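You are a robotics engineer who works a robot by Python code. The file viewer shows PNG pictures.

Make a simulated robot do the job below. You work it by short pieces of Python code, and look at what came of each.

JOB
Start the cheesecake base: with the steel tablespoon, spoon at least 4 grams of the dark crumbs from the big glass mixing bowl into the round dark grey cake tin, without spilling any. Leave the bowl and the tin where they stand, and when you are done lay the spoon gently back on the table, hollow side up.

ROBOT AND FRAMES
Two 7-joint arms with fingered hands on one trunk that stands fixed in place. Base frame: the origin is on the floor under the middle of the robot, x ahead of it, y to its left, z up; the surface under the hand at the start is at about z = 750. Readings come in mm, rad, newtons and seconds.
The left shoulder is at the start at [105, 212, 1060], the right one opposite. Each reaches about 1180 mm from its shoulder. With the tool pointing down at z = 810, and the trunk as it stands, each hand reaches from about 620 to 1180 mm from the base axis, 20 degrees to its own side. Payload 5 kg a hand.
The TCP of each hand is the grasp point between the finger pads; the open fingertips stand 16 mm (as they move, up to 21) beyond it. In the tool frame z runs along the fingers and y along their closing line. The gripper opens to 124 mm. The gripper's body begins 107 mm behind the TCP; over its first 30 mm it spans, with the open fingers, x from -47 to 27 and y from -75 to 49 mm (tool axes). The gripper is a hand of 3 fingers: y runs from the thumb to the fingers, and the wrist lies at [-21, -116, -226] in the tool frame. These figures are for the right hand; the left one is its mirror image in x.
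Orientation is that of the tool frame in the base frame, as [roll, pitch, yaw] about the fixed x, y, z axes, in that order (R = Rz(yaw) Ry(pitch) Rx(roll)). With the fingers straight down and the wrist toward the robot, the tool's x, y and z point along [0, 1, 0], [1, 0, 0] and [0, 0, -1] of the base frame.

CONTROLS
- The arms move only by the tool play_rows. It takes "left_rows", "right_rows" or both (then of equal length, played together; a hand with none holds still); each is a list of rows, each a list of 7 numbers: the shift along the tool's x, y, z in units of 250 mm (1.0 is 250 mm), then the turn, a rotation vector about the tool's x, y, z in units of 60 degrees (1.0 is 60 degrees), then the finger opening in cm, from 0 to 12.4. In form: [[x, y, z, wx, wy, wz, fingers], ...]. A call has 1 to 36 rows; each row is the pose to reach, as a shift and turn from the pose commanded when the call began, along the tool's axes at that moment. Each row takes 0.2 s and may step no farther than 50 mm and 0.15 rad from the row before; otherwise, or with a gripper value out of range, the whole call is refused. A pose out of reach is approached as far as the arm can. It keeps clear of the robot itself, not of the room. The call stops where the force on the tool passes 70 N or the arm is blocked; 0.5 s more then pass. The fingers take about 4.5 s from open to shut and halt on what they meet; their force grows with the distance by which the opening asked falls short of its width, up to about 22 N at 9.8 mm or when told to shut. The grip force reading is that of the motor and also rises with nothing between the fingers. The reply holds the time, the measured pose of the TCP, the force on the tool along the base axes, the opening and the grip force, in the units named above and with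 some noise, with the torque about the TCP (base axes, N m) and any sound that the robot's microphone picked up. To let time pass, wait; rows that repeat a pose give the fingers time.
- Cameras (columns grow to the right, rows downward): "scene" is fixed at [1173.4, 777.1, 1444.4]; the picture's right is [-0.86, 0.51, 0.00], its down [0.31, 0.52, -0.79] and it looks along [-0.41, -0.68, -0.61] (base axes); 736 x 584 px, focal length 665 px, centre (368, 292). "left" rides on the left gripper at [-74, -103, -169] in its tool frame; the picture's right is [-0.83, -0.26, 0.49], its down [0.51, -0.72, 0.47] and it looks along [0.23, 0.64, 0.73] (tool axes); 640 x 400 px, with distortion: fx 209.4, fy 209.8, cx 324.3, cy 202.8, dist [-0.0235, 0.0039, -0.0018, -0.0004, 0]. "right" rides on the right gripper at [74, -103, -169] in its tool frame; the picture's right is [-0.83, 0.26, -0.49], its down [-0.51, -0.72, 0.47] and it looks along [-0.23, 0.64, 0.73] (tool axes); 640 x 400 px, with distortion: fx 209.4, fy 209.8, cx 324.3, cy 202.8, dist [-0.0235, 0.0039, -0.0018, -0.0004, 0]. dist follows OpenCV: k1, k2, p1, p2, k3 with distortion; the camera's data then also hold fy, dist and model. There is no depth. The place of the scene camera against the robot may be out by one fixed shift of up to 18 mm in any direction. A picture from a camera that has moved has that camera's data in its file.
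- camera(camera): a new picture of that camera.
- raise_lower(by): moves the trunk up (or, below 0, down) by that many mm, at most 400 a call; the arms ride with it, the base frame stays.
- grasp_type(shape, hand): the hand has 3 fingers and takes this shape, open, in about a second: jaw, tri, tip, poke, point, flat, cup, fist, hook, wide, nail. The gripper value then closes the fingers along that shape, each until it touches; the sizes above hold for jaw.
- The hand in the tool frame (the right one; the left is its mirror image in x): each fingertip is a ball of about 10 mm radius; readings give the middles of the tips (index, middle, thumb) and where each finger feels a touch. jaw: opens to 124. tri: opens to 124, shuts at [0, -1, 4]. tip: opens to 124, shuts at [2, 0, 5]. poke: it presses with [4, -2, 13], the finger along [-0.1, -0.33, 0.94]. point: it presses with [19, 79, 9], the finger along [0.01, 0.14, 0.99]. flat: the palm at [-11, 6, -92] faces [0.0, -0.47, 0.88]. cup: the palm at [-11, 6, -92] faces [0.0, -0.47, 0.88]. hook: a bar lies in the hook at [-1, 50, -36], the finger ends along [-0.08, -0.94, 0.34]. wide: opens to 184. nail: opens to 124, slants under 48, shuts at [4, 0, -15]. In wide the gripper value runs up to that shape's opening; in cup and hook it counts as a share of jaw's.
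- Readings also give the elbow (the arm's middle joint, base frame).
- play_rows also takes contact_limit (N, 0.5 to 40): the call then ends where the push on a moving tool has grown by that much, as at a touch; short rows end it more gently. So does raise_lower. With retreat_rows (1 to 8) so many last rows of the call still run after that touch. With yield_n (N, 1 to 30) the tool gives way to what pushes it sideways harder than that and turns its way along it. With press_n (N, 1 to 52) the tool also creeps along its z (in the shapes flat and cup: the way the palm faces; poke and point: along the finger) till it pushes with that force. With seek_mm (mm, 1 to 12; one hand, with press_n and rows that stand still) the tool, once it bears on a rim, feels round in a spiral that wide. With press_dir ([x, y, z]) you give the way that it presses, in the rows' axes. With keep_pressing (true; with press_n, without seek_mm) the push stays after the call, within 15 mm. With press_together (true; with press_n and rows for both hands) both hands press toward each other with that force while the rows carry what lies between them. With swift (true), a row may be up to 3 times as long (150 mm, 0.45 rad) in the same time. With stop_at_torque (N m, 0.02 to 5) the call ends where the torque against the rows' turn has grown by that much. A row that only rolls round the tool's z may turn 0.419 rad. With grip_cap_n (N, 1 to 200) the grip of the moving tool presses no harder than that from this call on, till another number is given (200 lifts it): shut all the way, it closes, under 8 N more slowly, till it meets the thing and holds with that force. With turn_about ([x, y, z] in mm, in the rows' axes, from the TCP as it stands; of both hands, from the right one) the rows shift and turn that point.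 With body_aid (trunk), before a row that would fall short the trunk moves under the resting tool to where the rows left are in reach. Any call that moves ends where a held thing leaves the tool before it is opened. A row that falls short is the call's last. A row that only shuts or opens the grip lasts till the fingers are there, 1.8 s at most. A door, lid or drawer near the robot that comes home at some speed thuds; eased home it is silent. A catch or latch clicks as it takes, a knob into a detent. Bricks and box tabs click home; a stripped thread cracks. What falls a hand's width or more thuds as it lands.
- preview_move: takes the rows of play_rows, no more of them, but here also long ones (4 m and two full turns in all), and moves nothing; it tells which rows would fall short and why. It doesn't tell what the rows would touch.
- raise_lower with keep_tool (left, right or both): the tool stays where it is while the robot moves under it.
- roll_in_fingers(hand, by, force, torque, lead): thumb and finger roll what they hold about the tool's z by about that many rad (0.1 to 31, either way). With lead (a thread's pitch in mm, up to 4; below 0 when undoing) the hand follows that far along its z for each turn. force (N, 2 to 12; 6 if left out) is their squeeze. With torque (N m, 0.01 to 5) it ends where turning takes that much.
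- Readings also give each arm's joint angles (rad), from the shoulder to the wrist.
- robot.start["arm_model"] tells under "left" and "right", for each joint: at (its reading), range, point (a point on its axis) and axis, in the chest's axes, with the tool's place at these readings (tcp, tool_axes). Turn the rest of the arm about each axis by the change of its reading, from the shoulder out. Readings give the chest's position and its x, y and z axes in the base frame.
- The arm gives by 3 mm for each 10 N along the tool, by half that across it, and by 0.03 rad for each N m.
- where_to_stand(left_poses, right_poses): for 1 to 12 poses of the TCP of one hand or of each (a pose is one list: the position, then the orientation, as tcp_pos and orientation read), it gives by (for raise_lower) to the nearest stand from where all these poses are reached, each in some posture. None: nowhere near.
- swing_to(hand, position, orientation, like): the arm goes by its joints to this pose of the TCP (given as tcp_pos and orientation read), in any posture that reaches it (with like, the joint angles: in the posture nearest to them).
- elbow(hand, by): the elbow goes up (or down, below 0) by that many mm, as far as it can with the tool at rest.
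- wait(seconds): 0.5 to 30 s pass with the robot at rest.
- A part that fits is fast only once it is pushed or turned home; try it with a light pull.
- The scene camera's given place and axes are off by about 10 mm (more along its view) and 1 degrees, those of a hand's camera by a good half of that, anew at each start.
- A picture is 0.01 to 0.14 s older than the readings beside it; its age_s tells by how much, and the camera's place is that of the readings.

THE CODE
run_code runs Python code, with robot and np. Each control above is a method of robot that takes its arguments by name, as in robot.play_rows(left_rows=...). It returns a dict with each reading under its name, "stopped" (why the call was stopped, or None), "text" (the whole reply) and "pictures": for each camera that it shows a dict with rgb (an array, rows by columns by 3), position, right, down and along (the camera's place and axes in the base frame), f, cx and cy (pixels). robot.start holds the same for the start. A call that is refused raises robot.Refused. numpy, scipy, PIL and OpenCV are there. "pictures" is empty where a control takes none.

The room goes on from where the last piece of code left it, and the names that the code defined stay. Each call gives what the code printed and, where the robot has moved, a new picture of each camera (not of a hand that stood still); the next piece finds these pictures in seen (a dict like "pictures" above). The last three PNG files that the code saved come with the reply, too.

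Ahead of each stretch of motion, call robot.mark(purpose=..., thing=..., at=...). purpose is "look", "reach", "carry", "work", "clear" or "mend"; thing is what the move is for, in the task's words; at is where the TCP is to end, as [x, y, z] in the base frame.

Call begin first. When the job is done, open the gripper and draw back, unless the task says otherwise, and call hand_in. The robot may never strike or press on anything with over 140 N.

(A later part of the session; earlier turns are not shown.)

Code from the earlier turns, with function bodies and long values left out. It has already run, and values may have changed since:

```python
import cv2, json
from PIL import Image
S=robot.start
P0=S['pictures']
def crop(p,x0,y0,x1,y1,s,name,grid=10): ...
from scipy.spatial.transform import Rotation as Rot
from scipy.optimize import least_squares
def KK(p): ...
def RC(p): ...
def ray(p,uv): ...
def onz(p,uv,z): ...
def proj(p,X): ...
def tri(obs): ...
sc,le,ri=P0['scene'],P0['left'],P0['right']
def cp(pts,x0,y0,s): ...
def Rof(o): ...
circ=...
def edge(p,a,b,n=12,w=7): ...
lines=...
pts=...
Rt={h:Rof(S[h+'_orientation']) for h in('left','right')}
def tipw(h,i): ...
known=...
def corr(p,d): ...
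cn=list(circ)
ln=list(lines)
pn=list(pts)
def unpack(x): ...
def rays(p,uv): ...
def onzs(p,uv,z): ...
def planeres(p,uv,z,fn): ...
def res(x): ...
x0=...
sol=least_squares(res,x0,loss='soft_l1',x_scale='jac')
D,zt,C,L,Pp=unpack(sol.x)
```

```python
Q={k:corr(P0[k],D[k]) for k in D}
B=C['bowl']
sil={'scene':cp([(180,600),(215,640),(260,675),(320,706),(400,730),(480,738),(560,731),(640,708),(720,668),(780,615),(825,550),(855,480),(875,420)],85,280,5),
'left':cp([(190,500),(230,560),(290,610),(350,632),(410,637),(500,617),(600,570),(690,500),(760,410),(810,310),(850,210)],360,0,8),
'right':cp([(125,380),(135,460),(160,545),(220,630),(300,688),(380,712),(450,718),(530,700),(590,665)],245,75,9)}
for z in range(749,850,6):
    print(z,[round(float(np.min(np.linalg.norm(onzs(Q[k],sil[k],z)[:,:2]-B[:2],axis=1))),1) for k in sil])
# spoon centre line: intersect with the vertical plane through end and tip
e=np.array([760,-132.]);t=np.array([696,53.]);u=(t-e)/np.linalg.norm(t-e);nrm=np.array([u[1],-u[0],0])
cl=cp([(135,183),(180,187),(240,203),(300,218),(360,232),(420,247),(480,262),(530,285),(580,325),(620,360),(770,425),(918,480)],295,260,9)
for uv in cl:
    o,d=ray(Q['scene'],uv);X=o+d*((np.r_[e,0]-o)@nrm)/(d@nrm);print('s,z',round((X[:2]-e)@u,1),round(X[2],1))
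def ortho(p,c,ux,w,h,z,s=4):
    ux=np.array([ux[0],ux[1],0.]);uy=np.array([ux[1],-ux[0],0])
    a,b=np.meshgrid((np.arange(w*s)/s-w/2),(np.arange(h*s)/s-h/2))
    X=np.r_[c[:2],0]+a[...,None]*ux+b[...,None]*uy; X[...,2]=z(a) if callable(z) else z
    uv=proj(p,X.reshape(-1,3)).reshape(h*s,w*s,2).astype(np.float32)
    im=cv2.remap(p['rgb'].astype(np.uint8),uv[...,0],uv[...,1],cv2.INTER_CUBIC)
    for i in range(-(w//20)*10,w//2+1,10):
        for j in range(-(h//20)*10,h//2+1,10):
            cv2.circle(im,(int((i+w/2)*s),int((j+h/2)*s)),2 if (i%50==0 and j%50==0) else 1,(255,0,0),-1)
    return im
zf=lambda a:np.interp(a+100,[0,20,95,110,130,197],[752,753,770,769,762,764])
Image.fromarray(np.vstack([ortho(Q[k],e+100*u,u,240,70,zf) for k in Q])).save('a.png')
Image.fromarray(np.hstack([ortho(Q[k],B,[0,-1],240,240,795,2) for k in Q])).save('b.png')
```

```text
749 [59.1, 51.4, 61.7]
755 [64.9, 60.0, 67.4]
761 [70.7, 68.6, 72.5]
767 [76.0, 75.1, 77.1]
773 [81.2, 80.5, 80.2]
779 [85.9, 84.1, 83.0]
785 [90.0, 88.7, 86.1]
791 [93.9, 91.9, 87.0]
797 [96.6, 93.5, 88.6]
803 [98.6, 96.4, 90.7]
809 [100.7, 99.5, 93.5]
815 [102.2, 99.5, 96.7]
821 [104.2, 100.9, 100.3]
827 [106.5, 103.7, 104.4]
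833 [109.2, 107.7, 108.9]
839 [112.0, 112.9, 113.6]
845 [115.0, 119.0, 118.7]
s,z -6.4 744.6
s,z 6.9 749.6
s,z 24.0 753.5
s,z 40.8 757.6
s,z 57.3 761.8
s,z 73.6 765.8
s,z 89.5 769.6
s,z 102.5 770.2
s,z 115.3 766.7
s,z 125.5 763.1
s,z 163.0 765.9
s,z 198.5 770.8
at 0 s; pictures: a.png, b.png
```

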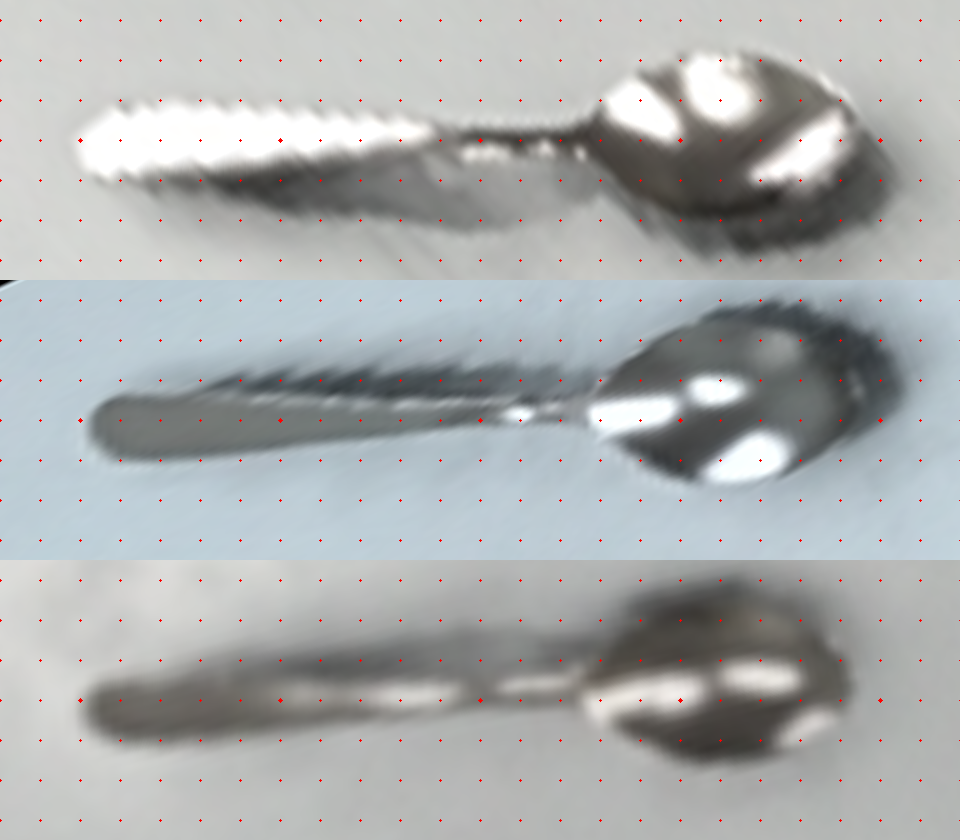

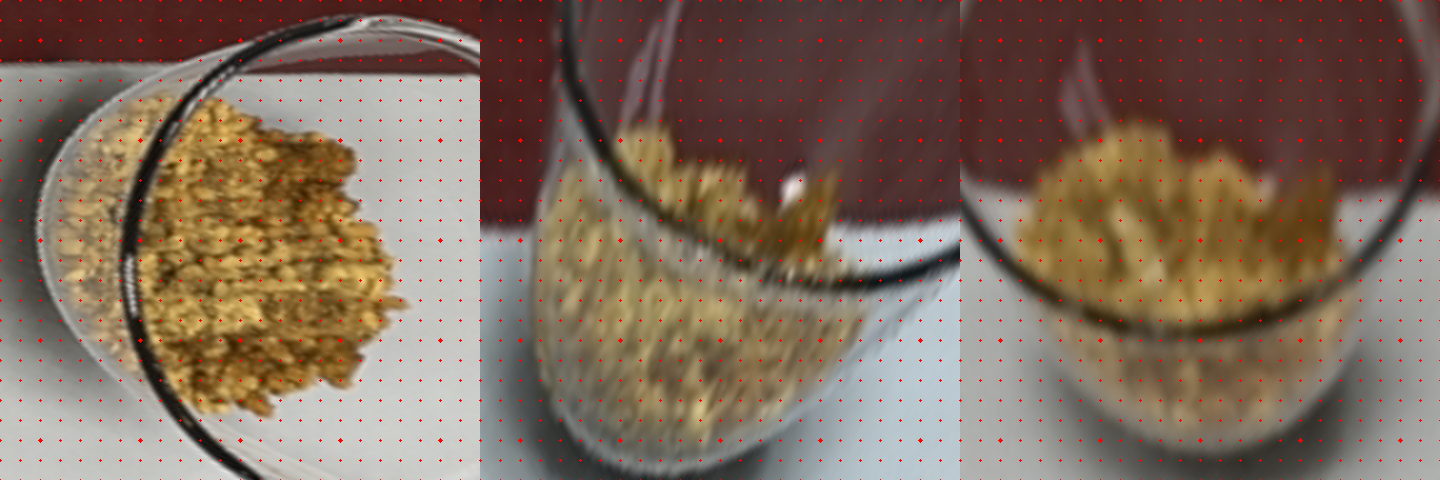

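```python
AM=S['arm_model']
def fk(h,q,st=S):
    m=AM[h];T=np.eye(4);pts=[]
    for i in range(7):
        a=np.array(m['axis'][i]);p=np.array(m['point'][i]);pts.append((T@np.r_[p,1])[:3])
        R=Rot.from_rotvec(a*(q[i]-m['at'][i])).as_matrix();Ti=np.eye(4);Ti[:3,:3]=R;Ti[:3,3]=p-R@p;T=T@Ti
    Rc=np.array(st['chest axes']).T;pc=np.array(st['chest position'])
    return pc+Rc@(T@np.r_[m['tcp'],1])[:3],Rc@T[:3,:3]@np.array(m['tool_axes']).T,np.array(pts)@Rc.T+pc
print(fk('right',S['right_joint angles'])[:2]); print(fk('left',S['left_joint angles'])[2])
def ik(h,p,R,q0,st=S):
    rg=np.array(AM[h]['range']);q0=np.clip(q0,rg[:,0]+1e-3,rg[:,1]-1e-3)
    def f(q):
        a,b,_=fk(h,q,st);return np.r_[a-p,300*Rot.from_matrix(b@R.T).as_rotvec(),3*(q-q0)]
    s=least_squares(f,q0,bounds=(rg[:,0],rg[:,1]));return s.x,np.linalg.norm(s.fun[:6])
def RT(yaw,pitch,roll=0):
    # tool x along heading yaw (deg), pitched down by pitch, rolled about the heading
    return (Rot.from_euler('z',yaw,degrees=True)*Rot.from_euler('y',pitch,degrees=True)*Rot.from_euler('x',180+roll,degrees=True)).as_matrix()
def eul(R): return Rot.from_matrix(R).as_euler('xyz')
yaw0=np.degrees(np.arctan2(u[1],u[0]));print(yaw0,e+70*u)
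def chain(keys):
    q=np.array(S['right_joint angles']);p0=np.array(S['right_tcp_pos']);R0=Rt['right']
    for p,o in keys:
        R=RT(*o);p=np.array(p,float);rv=Rot.from_matrix(R@R0.T).as_rotvec()
        for s in np.linspace(0.2,1,5): q,er=ik('right',p0+(p-p0)*s,Rot.from_rotvec(rv*s).as_matrix()@R0,q)
        j=fk('right',q)[2];print(p,o,q.round(2),round(er,1),'elbow',j[3].round(),'wrist',j[5].round());p0,R0=p,R
g=e+70*u
chain([([*g,770],(yaw0,-12)),([1046,-60,900],(90,43)),([1046,10,850],(90,13)),([1046,0,890],(90,-12)),([868,290,880],(90,-12)),([868,350,890],(90,50))])
print()
chain([([*g,770],(yaw0,-12)),([1000,-50,900],(65,43)),([1030,10,850],(65,13)),([1030,0,890],(65,-12)),([820,300,880],(65,-12)),([840,350,890],(65,50))])
print(robot.where_to_stand(right_poses=[[*g,770,*eul(RT(yaw0,-12))],[1046,-60,880,*eul(RT(90,43))],[1046,10,850,*eul(RT(90,13))],[868,290,880,*eul(RT(90,-12))],[868,350,890,*eul(RT(90,50))]])['text'])
```

```text
(array([ 595.211,  -84.774, 1042.846]), array([[ 0.001,  1.   ,  0.002],
       [ 1.   , -0.001,  0.   ],
       [ 0.   ,  0.002, -1.   ]]))
[[ 104.87   128.1   1059.63 ]
 [ 104.87   211.9   1059.63 ]
 [ 106.128  352.42  1030.292]
 [ 140.282  683.555  979.408]
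 [ 251.678  628.956 1055.967]
 [ 443.431  452.591 1205.39 ]
 [ 476.605  452.619 1161.522]]
109.08285409130353 [737.115 -65.847]
[737.115 -65.847 770.   ] (np.float64(109.08285409130353), -12) [ 1.69  0.8  -1.07  2.02 -2.18  1.21 -2.3 ] 0.0 elbow [ 419. -534.  893.] wrist [ 650. -168.  986.]
[1046.  -60.  900.] (90, 43) [ 2.21  0.05 -1.48  0.8  -2.59  1.54 -2.66] 0.0 elbow [ 584. -198. 1056.] wrist [ 930.   78. 1079.]
[1046.   10.  850.] (90, 13) [ 2.11  0.11 -1.25  0.88 -2.44  1.37 -2.47] 0.0 elbow [ 582. -228. 1015.] wrist [ 930.   40. 1075.]
[1046.    0.  890.] (90, -12) [ 2.04  0.25 -1.04  1.02 -2.25  1.24 -2.42] 0.0 elbow [ 571. -300.  990.] wrist [ 930.  -68. 1106.]
[868. 290. 880.] (90, -12) [ 2.   -0.03 -1.16  1.28 -2.45  1.47 -1.92] 0.0 elbow [ 573. -163.  969.] wrist [ 752.  222. 1096.]
[868. 350. 890.] (90, 50) [ 2.23 -0.4  -1.57  0.85 -2.55  1.81 -2.38] 81.2 elbow [ 531.    9. 1061.] wrist [ 703.  417. 1061.]

[737.115 -65.847 770.   ] (np.float64(109.08285409130353), -12) [ 1.69  0.8  -1.07  2.02 -2.18  1.21 -2.3 ] 0.0 elbow [ 419. -534.  893.] wrist [ 650. -168.  986.]
[1000.  -50.  900.] (65, 43) [ 2.23 -0.16 -1.51  0.45 -2.56  1.76 -2.47] 0.2 elbow [ 571. -100. 1066.] wrist [ 953.  124. 1079.]
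[1030.   10.  850.] (65, 13) [ 2.15 -0.   -1.31  0.73 -2.49  1.58 -2.11] 0.0 elbow [ 582. -175. 1032.] wrist [ 938.   86. 1075.]
[1030.    0.  890.] (65, -12) [ 2.06  0.24 -1.13  1.12 -2.44  1.44 -1.88] 0.0 elbow [ 573. -295.  996.] wrist [ 896.  -12. 1106.]
[820. 300. 880.] (65, -12) [ 2.03 -0.11 -1.23  1.34 -2.55  1.78 -1.44] 0.0 elbow [ 569. -123.  978.] wrist [ 686.  288. 1096.]
[840. 350. 890.] (65, 50) [ 2.28 -0.4  -1.62  0.81 -2.28  2.01 -2.06] 126.9 elbow [ 531.    8. 1083.] wrist [ 720.  409. 1078.]
by: None
at 0 s; pictures: scene
```

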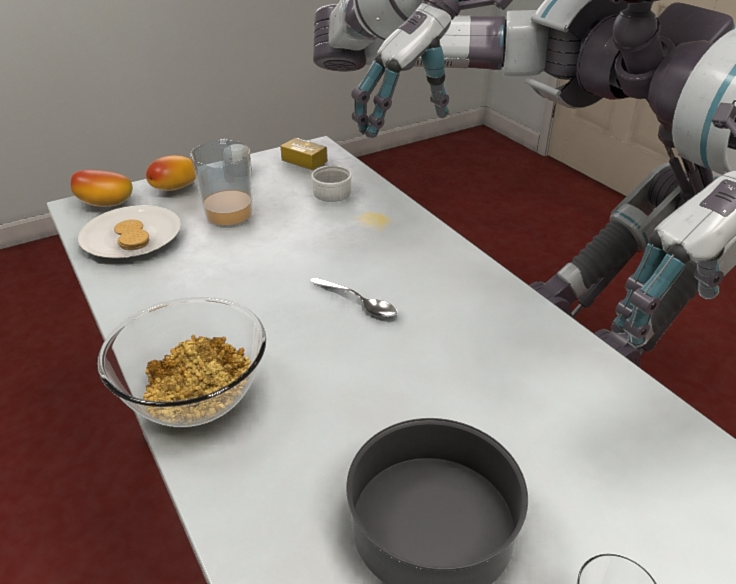

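```python
TIN=C['tin']
def Rsp(yaw,th,roll=0): return (Rot.from_euler('z',yaw,degrees=True)*Rot.from_euler('y',th,degrees=True)*Rot.from_euler('x',roll,degrees=True)).as_matrix()
tip_t=RT(0,-12).T@np.array([125,0,-5.])
for yw in (110,125,140):
  for rl in (0,-25):
    ks=[([*g,770],(yaw0,-12)),([1060,-60,900],(105,43)),([1060,0,890],(105,-12))]
    for o,z in(((yw,-12,0),860),((yw,48,rl),790)):
        ks.append(((np.r_[TIN[:2],z]-RT(*o)@tip_t).round(),o))
    chain(ks);print()
```

```text
[737.115 -65.847 770.   ] (np.float64(109.08285409130353), -12) [ 1.69  0.8  -1.07  2.02 -2.18  1.21 -2.3 ] 0.0 elbow [ 419. -534.  893.] wrist [ 650. -168.  986.]
[1060.  -60.  900.] (105, 43) [ 2.19  0.16 -1.44  0.97 -2.58  1.39 -2.8 ] 0.0 elbow [ 583. -251. 1047.] wrist [ 912.   44. 1079.]
[1060.    0.  890.] (105, -12) [ 2.06  0.2  -0.99  0.84 -2.06  1.17 -2.82] 0.0 elbow [ 576. -279. 1002.] wrist [ 966.  -95. 1106.]
[911. 289. 865.] (110, -12, 0) [ 2.   -0.04 -1.12  1.1  -2.26  1.24 -2.39] 0.0 elbow [ 573. -161.  970.] wrist [ 825.  186. 1081.]
[888. 352. 901.] (110, 48, 0) [ 2.24 -0.4  -1.57  0.84 -2.56  1.58 -2.58] 35.0 elbow [ 531.    9. 1066.] wrist [ 707.  415. 1069.]

[737.115 -65.847 770.   ] (np.float64(109.08285409130353), -12) [ 1.69  0.8  -1.07  2.02 -2.18  1.21 -2.3 ] 0.0 elbow [ 419. -534.  893.] wrist [ 650. -168.  986.]
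[1060.  -60.  900.] (105, 43) [ 2.19  0.16 -1.44  0.97 -2.58  1.39 -2.8 ] 0.0 elbow [ 583. -251. 1047.] wrist [ 912.   44. 1079.]
[1060.    0.  890.] (105, -12) [ 2.06  0.2  -0.99  0.84 -2.06  1.17 -2.82] 0.0 elbow [ 576. -279. 1002.] wrist [ 966.  -95. 1106.]
[911. 289. 865.] (110, -12, 0) [ 2.   -0.04 -1.12  1.1  -2.26  1.24 -2.39] 0.0 elbow [ 573. -161.  970.] wrist [ 825.  186. 1081.]
[876. 345. 899.] (110, 48, -25) [ 2.21 -0.25 -1.64  1.19 -2.82  1.45 -2.44] 0.0 elbow [ 560.  -60. 1048.] wrist [ 653.  372. 1019.]

[737.115 -65.847 770.   ] (np.float64(109.08285409130353), -12) [ 1.69  0.8  -1.07  2.02 -2.18  1.21 -2.3 ] 0.0 elbow [ 419. -534.  893.] wrist [ 650. -168.  986.]
[1060.  -60.  900.] (105, 43) [ 2.19  0.16 -1.44  0.97 -2.58  1.39 -2.8 ] 0.0 elbow [ 583. -251. 1047.] wrist [ 912.   44. 1079.]
[1060.    0.  890.] (105, -12) [ 2.06  0.2  -0.99  0.84 -2.06  1.17 -2.82] 0.0 elbow [ 576. -279. 1002.] wrist [ 966.  -95. 1106.]
[940. 304. 865.] (125, -12, 0) [ 2.04 -0.13 -1.06  0.82 -2.05  1.14 -2.85] 0.0 elbow [ 570. -118.  991.] wrist [ 884.  182. 1081.]
[901. 359. 901.] (125, 48, 0) [ 2.24 -0.4  -1.57  0.82 -2.56  1.41 -2.74] 5.6 elbow [ 531.    9. 1065.] wrist [ 715.  411. 1068.]

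[737.115 -65.847 770.   ] (np.float64(109.08285409130353), -12) [ 1.69  0.8  -1.07  2.02 -2.18  1.21 -2.3 ] 0.0 elbow [ 419. -534.  893.] wrist [ 650. -168.  986.]
[1060.  -60.  900.] (105, 43) [ 2.19  0.16 -1.44  0.97 -2.58  1.39 -2.8 ] 0.0 elbow [ 583. -251. 1047.] wrist [ 912.   44. 1079.]
[1060.    0.  890.] (105, -12) [ 2.06  0.2  -0.99  0.84 -2.06  1.17 -2.82] 0.0 elbow [ 576. -279. 1002.] wrist [ 966.  -95. 1106.]
[940. 304. 865.] (125, -12, 0) [ 2.04 -0.13 -1.06  0.82 -2.05  1.14 -2.85] 0.0 elbow [ 570. -118.  991.] wrist [ 884.  182. 1081.]
[892. 349. 899.] (125, 48, -25) [ 2.17 -0.13 -1.59  1.31 -2.86  1.21 -2.57] 0.0 elbow [ 574. -115. 1031.] wrist [ 670.  317. 1019.]

[737.115 -65.847 770.   ] (np.float64(109.08285409130353), -12) [ 1.69  0.8  -1.07  2.02 -2.18  1.21 -2.3 ] 0.0 elbow [ 419. -534.  893.] wrist [ 650. -168.  986.]
[1060.  -60.  900.] (105, 43) [ 2.19  0.16 -1.44  0.97 -2.58  1.39 -2.8 ] 0.0 elbow [ 583. -251. 1047.] wrist [ 912.   44. 1079.]
[1060.    0.  890.] (105, -12) [ 2.06  0.2  -0.99  0.84 -2.06  1.17 -2.82] 0.0 elbow [ 576. -279. 1002.] wrist [ 966.  -95. 1106.]
[964. 326. 865.] (140, -12, 0) [ 2.21 -0.11 -1.47  0.77 -1.57  0.92 -3.  ] 46.7 elbow [ 576. -124. 1055.] wrist [ 888.  191. 1078.]
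[912. 369. 901.] (140, 48, 0) [ 2.55 -0.39 -2.1   0.94 -2.01  0.98 -2.64] 0.0 elbow [ 518.    0. 1179.] wrist [ 720.  379. 1068.]

[737.115 -65.847 770.   ] (np.float64(109.08285409130353), -12) [ 1.69  0.8  -1.07  2.02 -2.18  1.21 -2.3 ] 0.0 elbow [ 419. -534.  893.] wrist [ 650. -168.  986.]
[1060.  -60.  900.] (105, 43) [ 2.19  0.16 -1.44  0.97 -2.58  1.39 -2.8 ] 0.0 elbow [ 583. -251. 1047.] wrist [ 912.   44. 1079.]
[1060.    0.  890.] (105, -12) [ 2.06  0.2  -0.99  0.84 -2.06  1.17 -2.82] 0.0 elbow [ 576. -279. 1002.] wrist [ 966.  -95. 1106.]
[964. 326. 865.] (140, -12, 0) [ 2.21 -0.11 -1.47  0.77 -1.57  0.92 -3.  ] 46.7 elbow [ 576. -124. 1055.] wrist [ 888.  191. 1078.]
[906. 357. 899.] (140, 48, -25) [ 2.36 -0.06 -1.83  1.34 -2.72  0.84 -2.44] 0.0 elbow [ 577. -147. 1113.] wrist [ 700.  269. 1019.]
at 0 s; pictures: none, as the robot has not moved
```

```python
from scipy.interpolate import CubicSpline, PchipInterpolator
cmd={'p':np.array(S['right_tcp_pos']),'R':Rof(S['right_orientation']),'g':12.4}
last=S; LOG=[]
def rows_of(poses):
    out=[]
    for p,R,gg in poses:
        out.append([*(cmd['R'].T@(np.array(p)-cmd['p'])/250),*(Rot.from_matrix(cmd['R'].T@R).as_rotvec()/np.radians(60)),gg])
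    return [[float(v) for v in r] for r in out]
def show(r):
    R=Rof(r['right_orientation']);a=Rot.from_matrix(R@np.diag([1,-1,-1])).as_euler('ZYX',degrees=True)
    print('t',r['t'],'stop',r['stopped'],'p',r['right_tcp_pos'],'ypr',a.round(1),'F',r['right_contact_force'],'T',r['right_torque'],'open',r['right_opening'],r['right_grasp_force'])
def play(poses,**kw):
    global last
    r=robot.play_rows(right_rows=rows_of(poses),**kw); last=r; LOG.append(r)
    p,R,gg=poses[-1]
    if r['stopped'] or 'press_n' in kw or np.linalg.norm(np.array(r['right_tcp_pos'])-p)>4:
        print('resync',np.array(r['right_tcp_pos'])-p); cmd.update(p=np.array(r['right_tcp_pos']),R=Rof(r['right_orientation']),g=gg)
    else: cmd.update(p=np.array(p,float),R=R,g=gg)
    show(r); return r
def line(p,R,n,gg=None,ease=True):
    gg=cmd['g'] if gg is None else gg; rv=Rot.from_matrix(R@cmd['R'].T).as_rotvec();out=[]
    for i in range(1,n+1):
        t=i/n; s=t*t*(3-2*t) if ease else t
        out.append((cmd['p']+(np.array(p)-cmd['p'])*s,Rot.from_rotvec(rv*s).as_matrix()@cmd['R'],cmd['g']+(gg-cmd['g'])*t))
    return out
g=e+66*u
pre=np.r_[g,825]
ps=line(pre,RT(yaw0,-12),15,4.0)
print(robot.preview_move(right_rows=rows_of(ps))['text'])
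robot.mark(purpose='reach',thing='steel tablespoon',at=[float(g[0]),float(g[1]),769.])
r=play(ps);print(r['text'])
```

```text
every row is in reach
right fingertips at the last pose, as now bent (base frame): [[804.0, -37.0, 822.0], [813.0, -59.0, 816.0], [672.0, -92.0, 822.0]]
t 3.5 stop None p [740.5, -69.4, 823.1] ypr [109.2 -11.9  -0.1] F [-1.4, 0.4, 0.2] T [-0.05, -0.02, 0.01] open 42.1 0.2
t: 3.5
left_tcp_pos: [559.5, 430.9, 979.0]
left_orientation: [-3.141, 0.001, 1.569]
left_contact_force: [0.2, -0.5, 0.1]
left_torque: [0.01, 0.0, 0.0]
left_opening: 123.7
left_grasp_force: 0.0
left_shape: jaw
left_fingertips: [[-9.1, 70.9, 4.0], [15.9, 70.9, 5.3], [-0.3, -71.8, 2.4]]
left_joint angles: [0.698, 1.367, 0.475, 2.304, 1.354, -1.583, 0.627]
left_elbow: [140.2, 682.2, 976.5]
right_tcp_pos: [740.5, -69.4, 823.1]
right_orientation: [3.139, -0.207, 1.906]
right_contact_force: [-1.4, 0.4, 0.2]
right_torque: [-0.05, -0.02, 0.01]
right_opening: 42.1
right_grasp_force: 0.2
right_shape: jaw
right_fingertips: [[7.7, 29.1, 4.9], [-14.8, 29.8, 5.3], [0.8, -32.3, 4.4]]
right_joint angles: [1.904, 0.848, -1.218, 2.025, -2.063, 1.171, -2.243]
right_elbow: [433.0, -547.3, 961.3]
right joints allow a turn about the tool's z of: [5.76, -0.524]
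trunk travel left (down, up): [-248.0, 315.0]
chest position: [89.1, 0.5, 1070.9]
chest axes: [[0.7931, -0.0001, -0.6091], [0.0, 1.0, -0.0001], [0.6091, 0.0, 0.7931]]
at 4 s; pictures: scene, right
```

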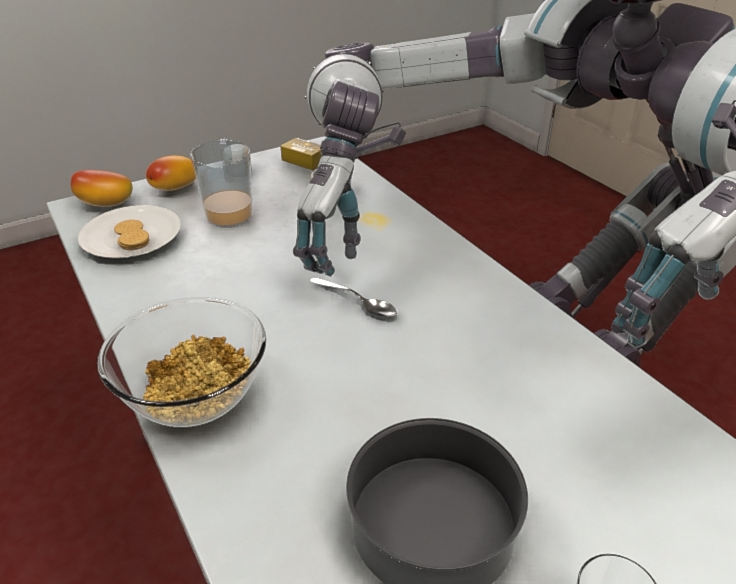

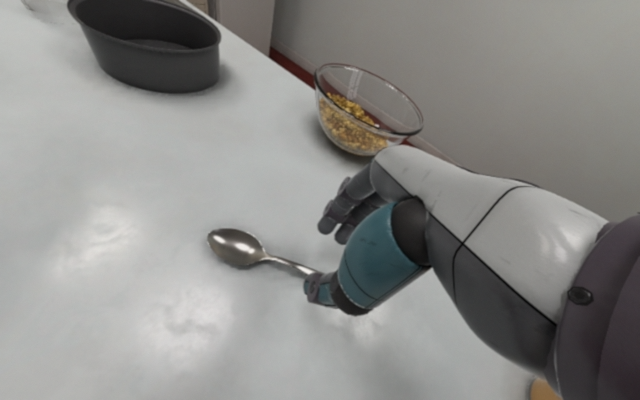

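```python
P1=dict(seen);S1=r
crop(P1['right'],195,165,375,325,6,'a.png')
crop(P1['scene'],280,215,410,330,8,'b.png')
crop(P1['right'],50,0,440,170,3,'c.png')
def tips(st): return np.array(st['right_tcp_pos'])+np.array(st['right_fingertips'])@Rof(st['right_orientation']).T
for k in('scene','right'):
    q=corr(P1[k],D[k]);print(k,proj(q,tips(r)),proj(q,[Pp['tip'],Pp['neck']]))
```

```text
scene [[328.378 269.619]
 [318.843 267.539]
 [349.217 253.508]] [[395.368 313.44 ]
 [363.721 299.526]]
right [[325.602 228.238]
 [342.277 237.656]
 [314.244 285.617]] [[206.987 229.203]
 [263.795 257.301]]
at 4 s; pictures: a.png, b.png, c.png
```

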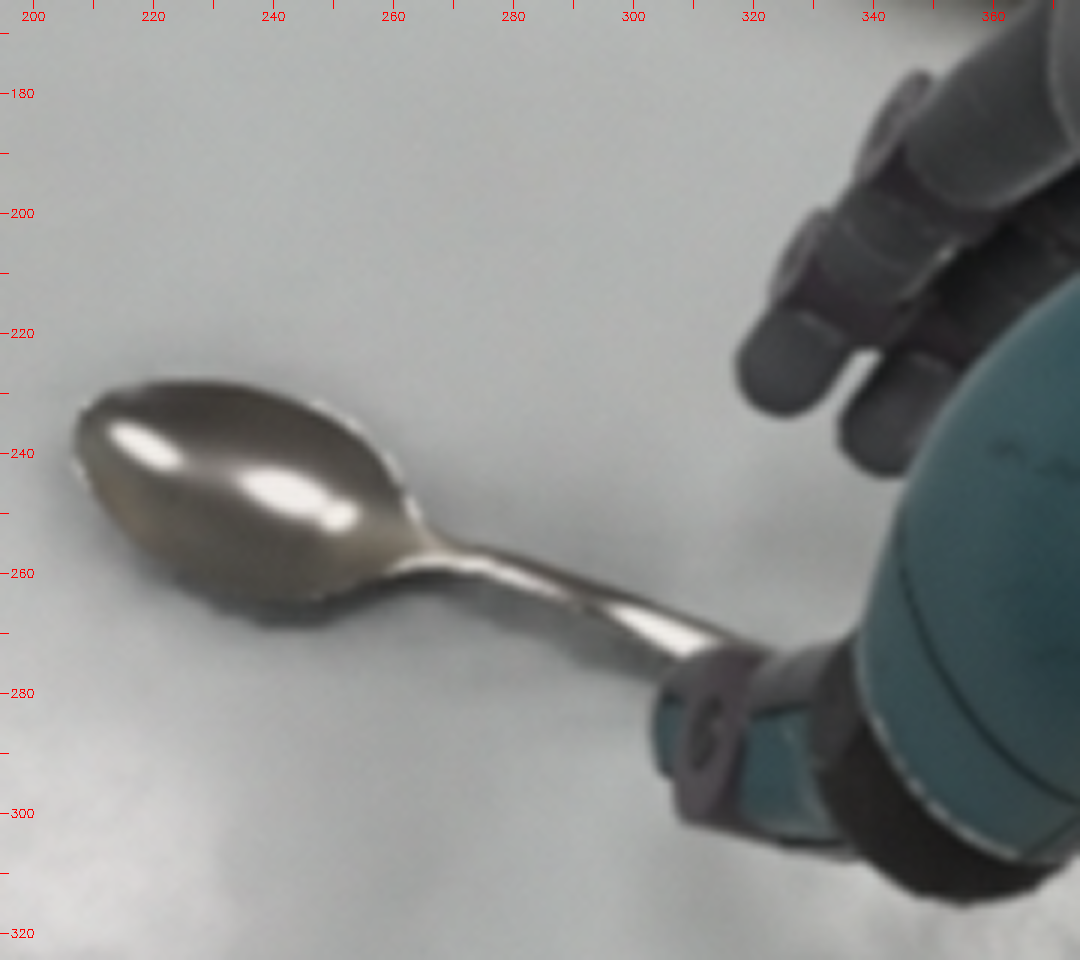

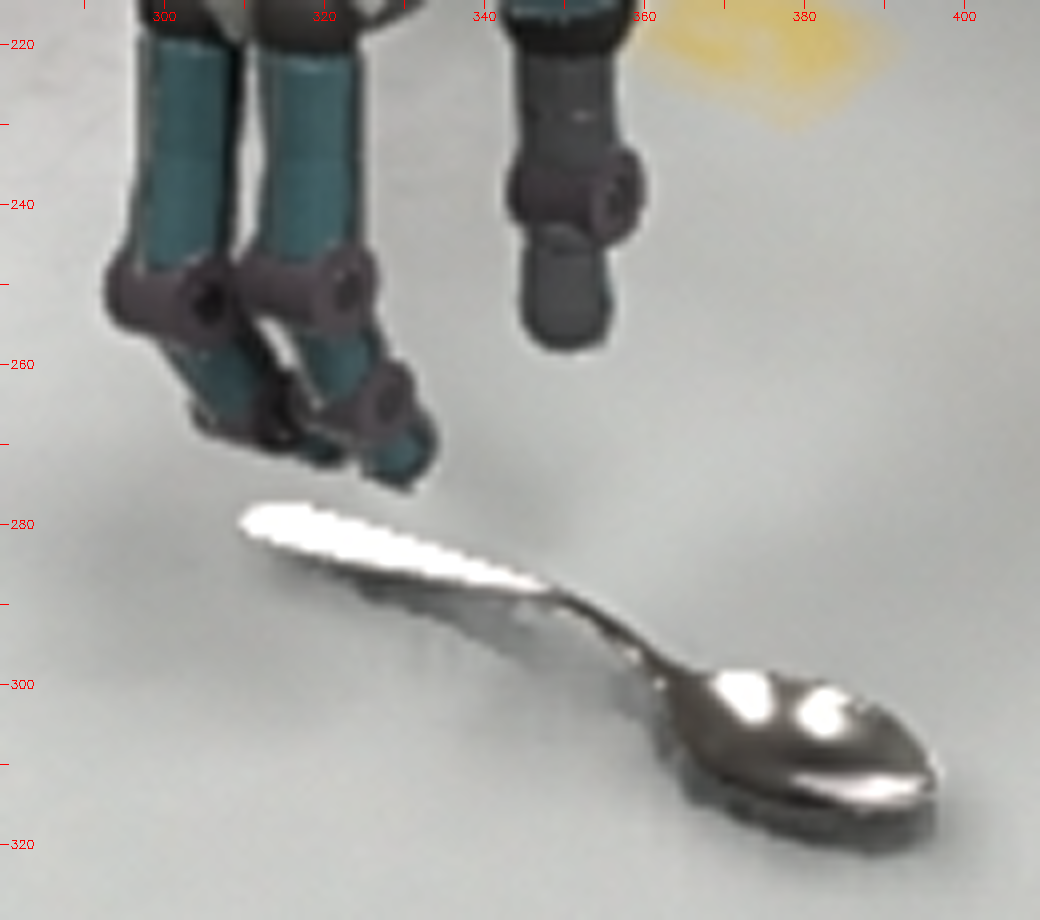

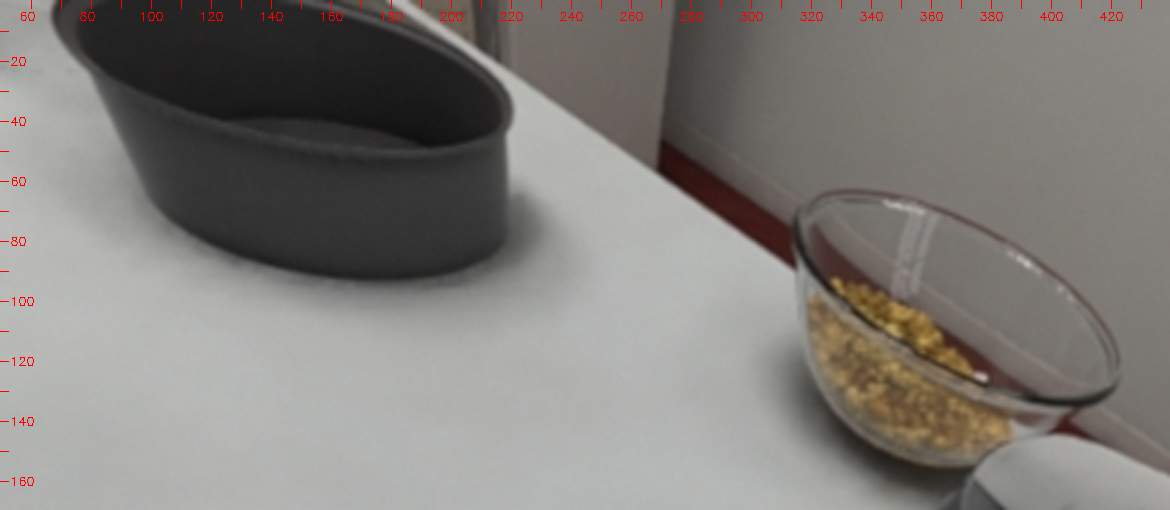

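```python
V={'scene':(P0['scene'],'scene'),'left':(P0['left'],'left'),'right':(P0['right'],'right'),'r1':(P1['right'],'right')}
circ['bowl'].append(('r1',cp([(792,228),(810,199),(850,189),(920,199),(1000,233),(1070,285),(1112,338),(1120,370),(1100,399),(1060,407),(990,396),(920,367),(850,322),(808,272)],50,0,3)))
circ['tin'].append(('r1',cp([(52,12),(70,50),(410,12),(470,45),(505,85),(513,110),(495,138),(440,151),(380,153),(280,139),(180,109)],50,0,3)))
circ['tinbase'].append(('r1',cp([(165,215),(215,250),(300,274),(380,280),(450,274),(495,256)],50,0,3)))
lines['far'].append(('r1',edge(P1['right'],(273,60),(311,87),6,4)))
tp=tips(S1)
known+= [('r1',tp[0],(325.3,226)),('r1',tp[1],(342.3,236)),('scene',tp[2],(350.2,253)),('scene',tp[0],(328.7,269.8))]
pts['neck'].append(('r1',(264.5,256.5)));pts['tip']=[('scene',(396.3,313.5)),('left',(531,118)),('right',(220.5,221.5)),('r1',(206.8,236))]
spo={'r1':cp([(72,435),(90,402),(140,384),(200,379),(280,388),(350,415),(395,465),(415,510),(380,580),(320,599),(260,600),(190,575),(125,530),(85,478)],195,165,6),
'scene':cp([(680,349),(760,352),(840,372),(895,415),(923,460),(905,495),(850,503),(770,501),(700,485),(645,440),(622,395)],295,260,9),
'left':cp([(340,480),(270,505),(200,552),(163,605),(165,660),(210,690),(290,683),(370,650),(430,595),(447,545),(432,497)],510,35,8),
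'right':cp([(110,275),(135,232),(220,212),(310,222),(375,258),(390,365),(320,388),(240,385),(165,350)],210,195,10)}
hcl={'r1':cp([(470,560),(520,578),(570,595),(620,614),(670,634)],195,165,6),'scene':cl[1:9],
'left':cp([(715,150),(665,183),(610,238),(555,295),(505,345),(460,393),(430,430)],510,35,8),
'right':cp([(860,405),(780,387),(700,368),(620,348),(550,334),(480,328)],210,195,10)}
def sprof(w):
    s=np.linspace(-5,130,200);return s,PchipInterpolator([-5,10,45,80,98,113,130],w[8:15])(s)
def sp3(w):
    uu=np.array([np.cos(w[2]),np.sin(w[2]),0]);vv=np.array([-uu[1],uu[0],0]);o=np.array([w[0],w[1],0])
    a=np.linspace(0,2*np.pi,300);ss=w[4]*np.cos(a);bb=w[5]*np.sin(a)*(1+w[15]*np.cos(a))
    rim=o+(w[3]+ss)[:,None]*uu+bb[:,None]*vv;rim[:,2]=w[6]+w[7]*ss
    s,h=sprof(w);c=o+s[:,None]*uu;c[:,2]=h
    return rim,c
def cdist_(cur,uv):
    out=[]
    for q in uv:
        i=min(np.argmin(np.linalg.norm(cur-q,axis=1)),len(cur)-2);t=cur[i+1]-cur[i];t/=np.linalg.norm(t);d=q-cur[i];out.append(t[0]*d[1]-t[1]*d[0])
    return np.array(out)
N0=len(x0)
def res2(x):
    D,zt,C,L,Pp=unpack(x); w=x[N0:]; Q={k:corr(V[k][0],D[V[k][1]]) for k in V}; r=[]
    r+=list(D['scene'][:3]/12)+list(D['scene'][3:]/0.015)
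    for h in('left','right'): r+=list(D[h][:3]/5)+list(D[h][3:]/0.009)
    r.append((zt-750)/4); r.append((C['tinbase'][2]-zt-1)/1.5); r+=list((C['tinbase'][:2]-C['tin'][:2])/0.7)+list((C['tinfloor'][:2]-C['tin'][:2])/0.7)
    for k in cn:
        c=C[k]
        for cam,uv in circ[k]: r+=list(planeres(Q[cam],uv,c[2],lambda X:np.hypot(X[:,0]-c[0],X[:,1]-c[1])-c[3])/0.8)
    for k in ln:
        l=L[k]
        for cam,uv in lines[k]: r+=list(planeres(Q[cam],uv,zt,lambda X:X[:,0]*np.cos(l[0])+X[:,1]*np.sin(l[0])-l[1])/0.8)
    r.append((L['near'][0]-L['far'][0])/0.001)
    for k in pn:
        for cam,uv in pts[k]: r+=list((proj(Q[cam],Pp[k])[0]-uv)/2.0)
    r.append((Pp['stain'][2]-zt)/1)
    for cam,X,uv in known: r+=list((proj(Q[cam],X)[0]-uv)/1.2)
    rim,c=sp3(w)
    for k in spo: r+=list(cdist_(proj(Q[k],rim),spo[k])/0.8)+list(cdist_(proj(Q[k],c),hcl[k])/0.8)
    r.append((w[:2]-e)@u/0.5); r.append((w[9]-zt-2.5)/1.0); r.append((w[8]-zt-2)/1.5)
    return np.array(r)
xx=np.r_[sol.x,e,np.radians(yaw0),161,33,21,763,0,751,752,759,768,770,767,762,-0.1]
sol2=least_squares(res2,xx,loss='soft_l1',x_scale='jac',max_nfev=40);D,zt,C,L,Pp=unpack(sol2.x);w=sol2.x[N0:]
print(np.sqrt(np.mean(sol2.fun**2)));print(D,zt,C,Pp,w,np.degrees(w[2]),sep='\n');print(sol2.fun[-100:])
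```

```text
0.6563692180646713
{'scene': array([ -7.333, -10.085, -19.884,   0.013,  -0.001,  -0.   ]), 'left': array([10.716, -2.948,  5.249, -0.003,  0.005, -0.001]), 'right': array([ 2.999, -4.881,  0.439,  0.   , -0.   , -0.007])}
749.1115226273383
{'bowl': array([1046.947,   46.737,  849.169,  114.995]), 'tin': array([868.79 , 406.014, 824.5  , 104.986]), 'tinfloor': array([868.629, 406.161, 755.626,  97.417]), 'tinbase': array([869.033, 405.882, 751.112,  98.848]), 'ram': array([ 569.451, -408.064,  794.344,   45.141])}
{'end': array([ 761.832, -136.037,  747.135]), 'tip': array([692.222,  49.032, 763.145]), 'neck': array([717.443, -15.752, 760.967]), 'stain': array([ 546.555, -259.081,  749.009])}
[ 761.866 -131.361    1.935  159.966   33.118   20.53   761.821    0.037  750.759  751.7    759.147  766.351  767.956  764.822  764.822   -0.088]
110.88652279614016
[-0.357 -0.103  0.378 -0.265  0.335 -0.878 -0.312  1.2    0.278 -0.564  0.135  0.273  0.173  0.305  0.216  1.189  1.293 -2.027  0.58   0.754  0.32   0.282
 -0.668  0.377 -0.068 -0.195  0.024  0.502 -0.343 -0.29   0.546  1.214 -0.192  0.469  0.604 -0.061  0.35  -0.398 -0.986 -1.246  0.281 -0.374 -0.345  0.107
  0.542  0.03  -0.096  0.857  0.242  0.277  0.287 -0.466  0.21   0.839 -0.746 -0.777  0.281 -0.046  0.209  0.146  0.123 -0.563 -0.453  0.087  0.645  0.038
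  0.133  0.198 -0.385  0.016  0.572  1.157  0.397 -1.246 -0.219 -1.005  0.745  0.144 -0.547 -0.45   0.135  0.096 -0.079  0.188 -0.285 -0.607 -1.552 -0.651
 -0.105  0.79   0.447  0.748  0.189 -0.212 -0.231 -0.221 -0.288 -0.012  0.088 -0.235]
at 4 s; pictures: none, as the robot has not moved
```

```python
yaw0=110.7;u=np.array([np.cos(np.radians(yaw0)),np.sin(np.radians(yaw0))]);e=w[:2].copy()
g=e+68*u+0.7*np.array([u[1],-u[0]])
robot.mark(purpose='reach',thing='steel tablespoon',at=[float(g[0]),float(g[1]),768.5])
r=play(line(np.r_[g,768.5],RT(yaw0,-12),10,3.0),contact_limit=3)
print(r['right_fingertips'],tips(r),g)
pr=robot.camera(camera='right')['pictures']['right'];psn=robot.camera(camera='scene')['pictures']['scene']
crop(pr,180,150,380,325,5,'a.png');crop(psn,280,235,410,340,8,'b.png')
```

```text
resync [2.716 2.404 0.1  ]
t 7.2 stop stopped in row 10 (right hand): the force on the tool changed by as much as was asked; the commanded pose now lies on the row's line, as far along as the tool got p [741.2, -65.1, 768.6] ypr [110.8 -12.   -0.3] F [0.8, -0.3, 2.0] T [-0.02, -0.07, 0.01] open 30.9 0.1
[[8.0, 24.7, 5.3], [-15.4, 24.0, 5.5], [-0.1, -26.3, 3.4]] [[761.172 -48.018 765.21 ]
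 [768.615 -69.632 760.156]
 [716.398 -73.815 765.109]] [738.484 -67.504]
at 7 s; pictures: scene, right, a.png, b.png
```

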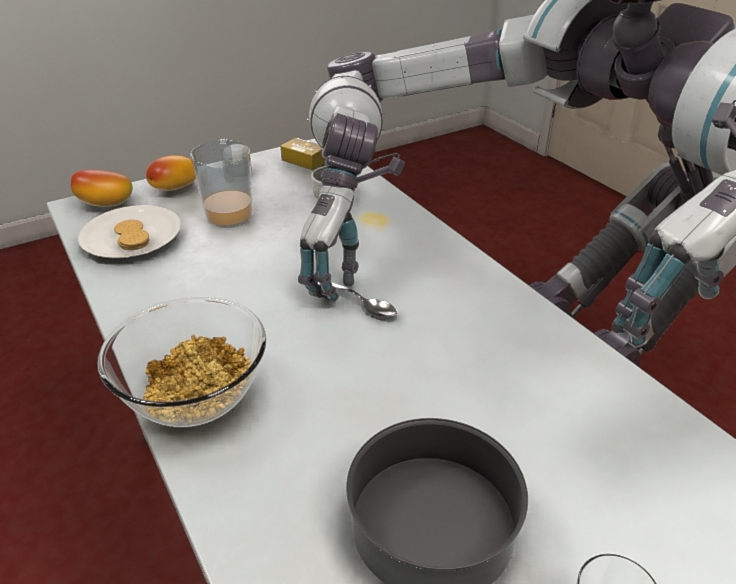

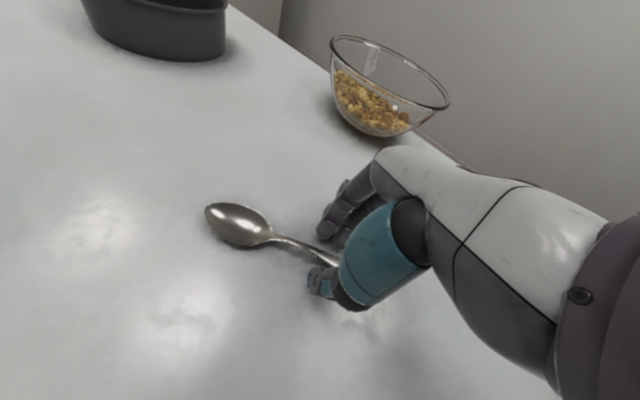

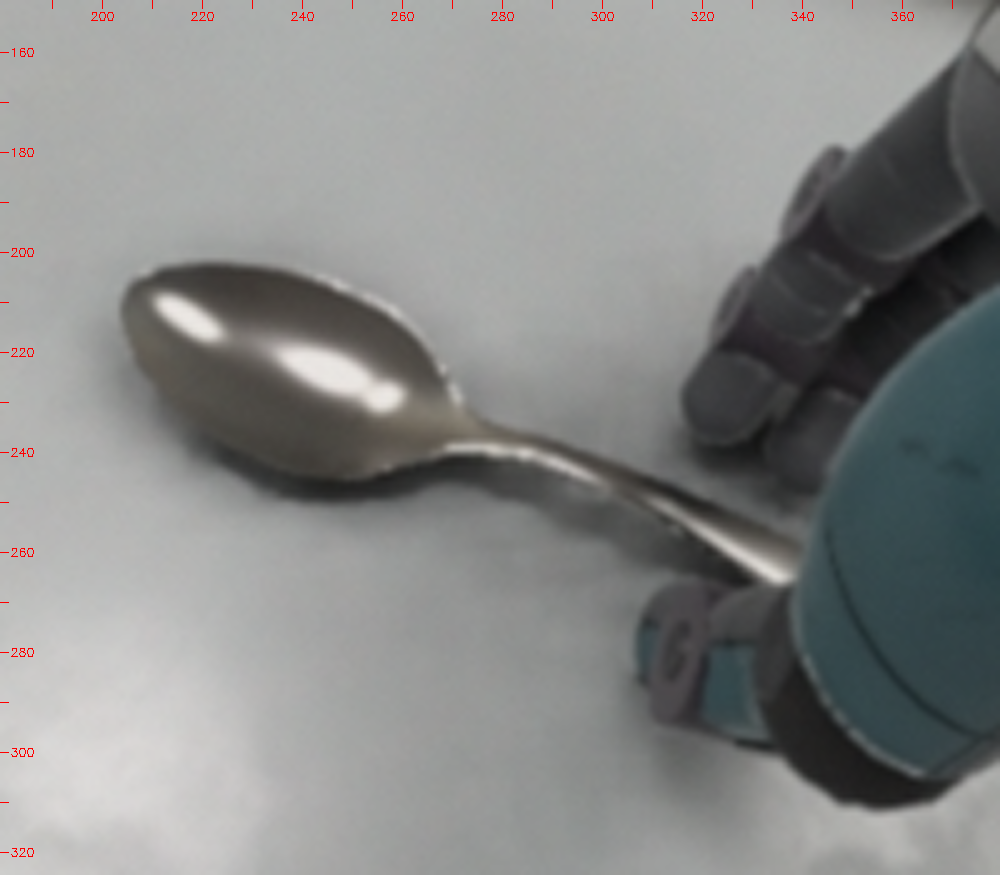

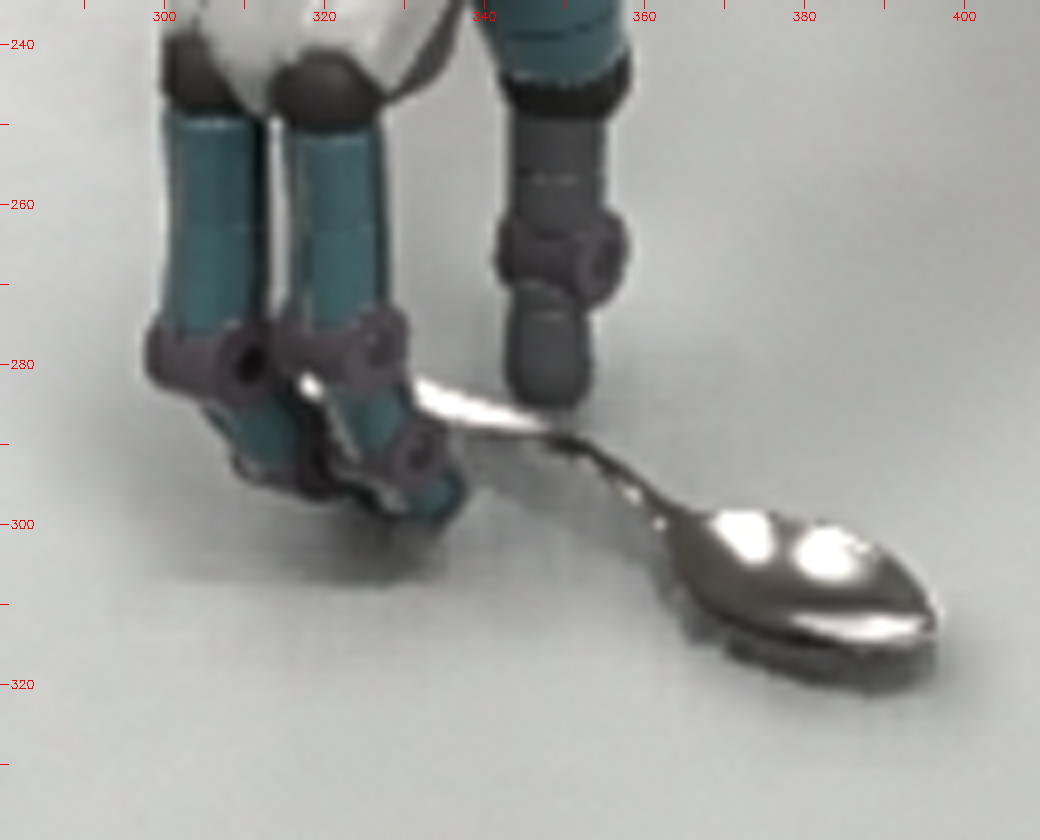

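```python
P2=dict(seen);S2=r
vv=np.array([u[1],-u[0],0])
pt=cmd['p']-2.2*vv+[0,0,0.3]
ps=line(pt,cmd['R'],3,1.8)+[(pt,cmd['R'],0.0)]*3
r=play(ps);print(r['text'][r['text'].find('right_tcp'):])
pr=robot.camera(camera='right')['pictures']['right'];psn=robot.camera(camera='scene')['pictures']['scene']
crop(pr,180,150,380,325,5,'a.png');crop(psn,280,235,410,340,8,'b.png')
```

```text
t 10.0 stop None p [737.6, -67.8, 768.8] ypr [110.7 -12.   -0.2] F [1.0, 0.4, 0.5] T [-0.01, 0.02, -0.02] open 6.7 22.1
right_tcp_pos: [737.6, -67.8, 768.8]
right_orientation: [3.138, -0.209, 1.932]
right_contact_force: [1.0, 0.4, 0.5]
right_mean force: [0.07, -0.2, 0.0]
right_torque: [-0.01, 0.02, -0.02]
right_opening: 6.7
right_grasp_force: 22.1
right_shape: jaw
right_fingertips: [[7.4, 11.1, 5.2], [-15.4, 11.7, 3.3], [0.0, -12.7, 2.5]]
right_touch: [[7.0, 4.2, 4.0], [-16.1, 5.0, 4.4], [-1.5, -5.7, 2.4]]
right_joint angles: [1.829, 0.85, -1.246, 2.011, -2.128, 1.1, -2.269]
right_elbow: [420.1, -548.3, 937.9]
right joints allow a turn about the tool's z of: [5.585, -0.524]
trunk travel left (down, up): [-247.0, 316.0]
chest position: [89.0, 0.4, 1070.9]
chest axes: [[0.7932, 0.0, -0.609], [0.0, 1.0, 0.0], [0.609, 0.0, 0.7932]]
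at 10 s; pictures: scene, right, a.png, b.png
```

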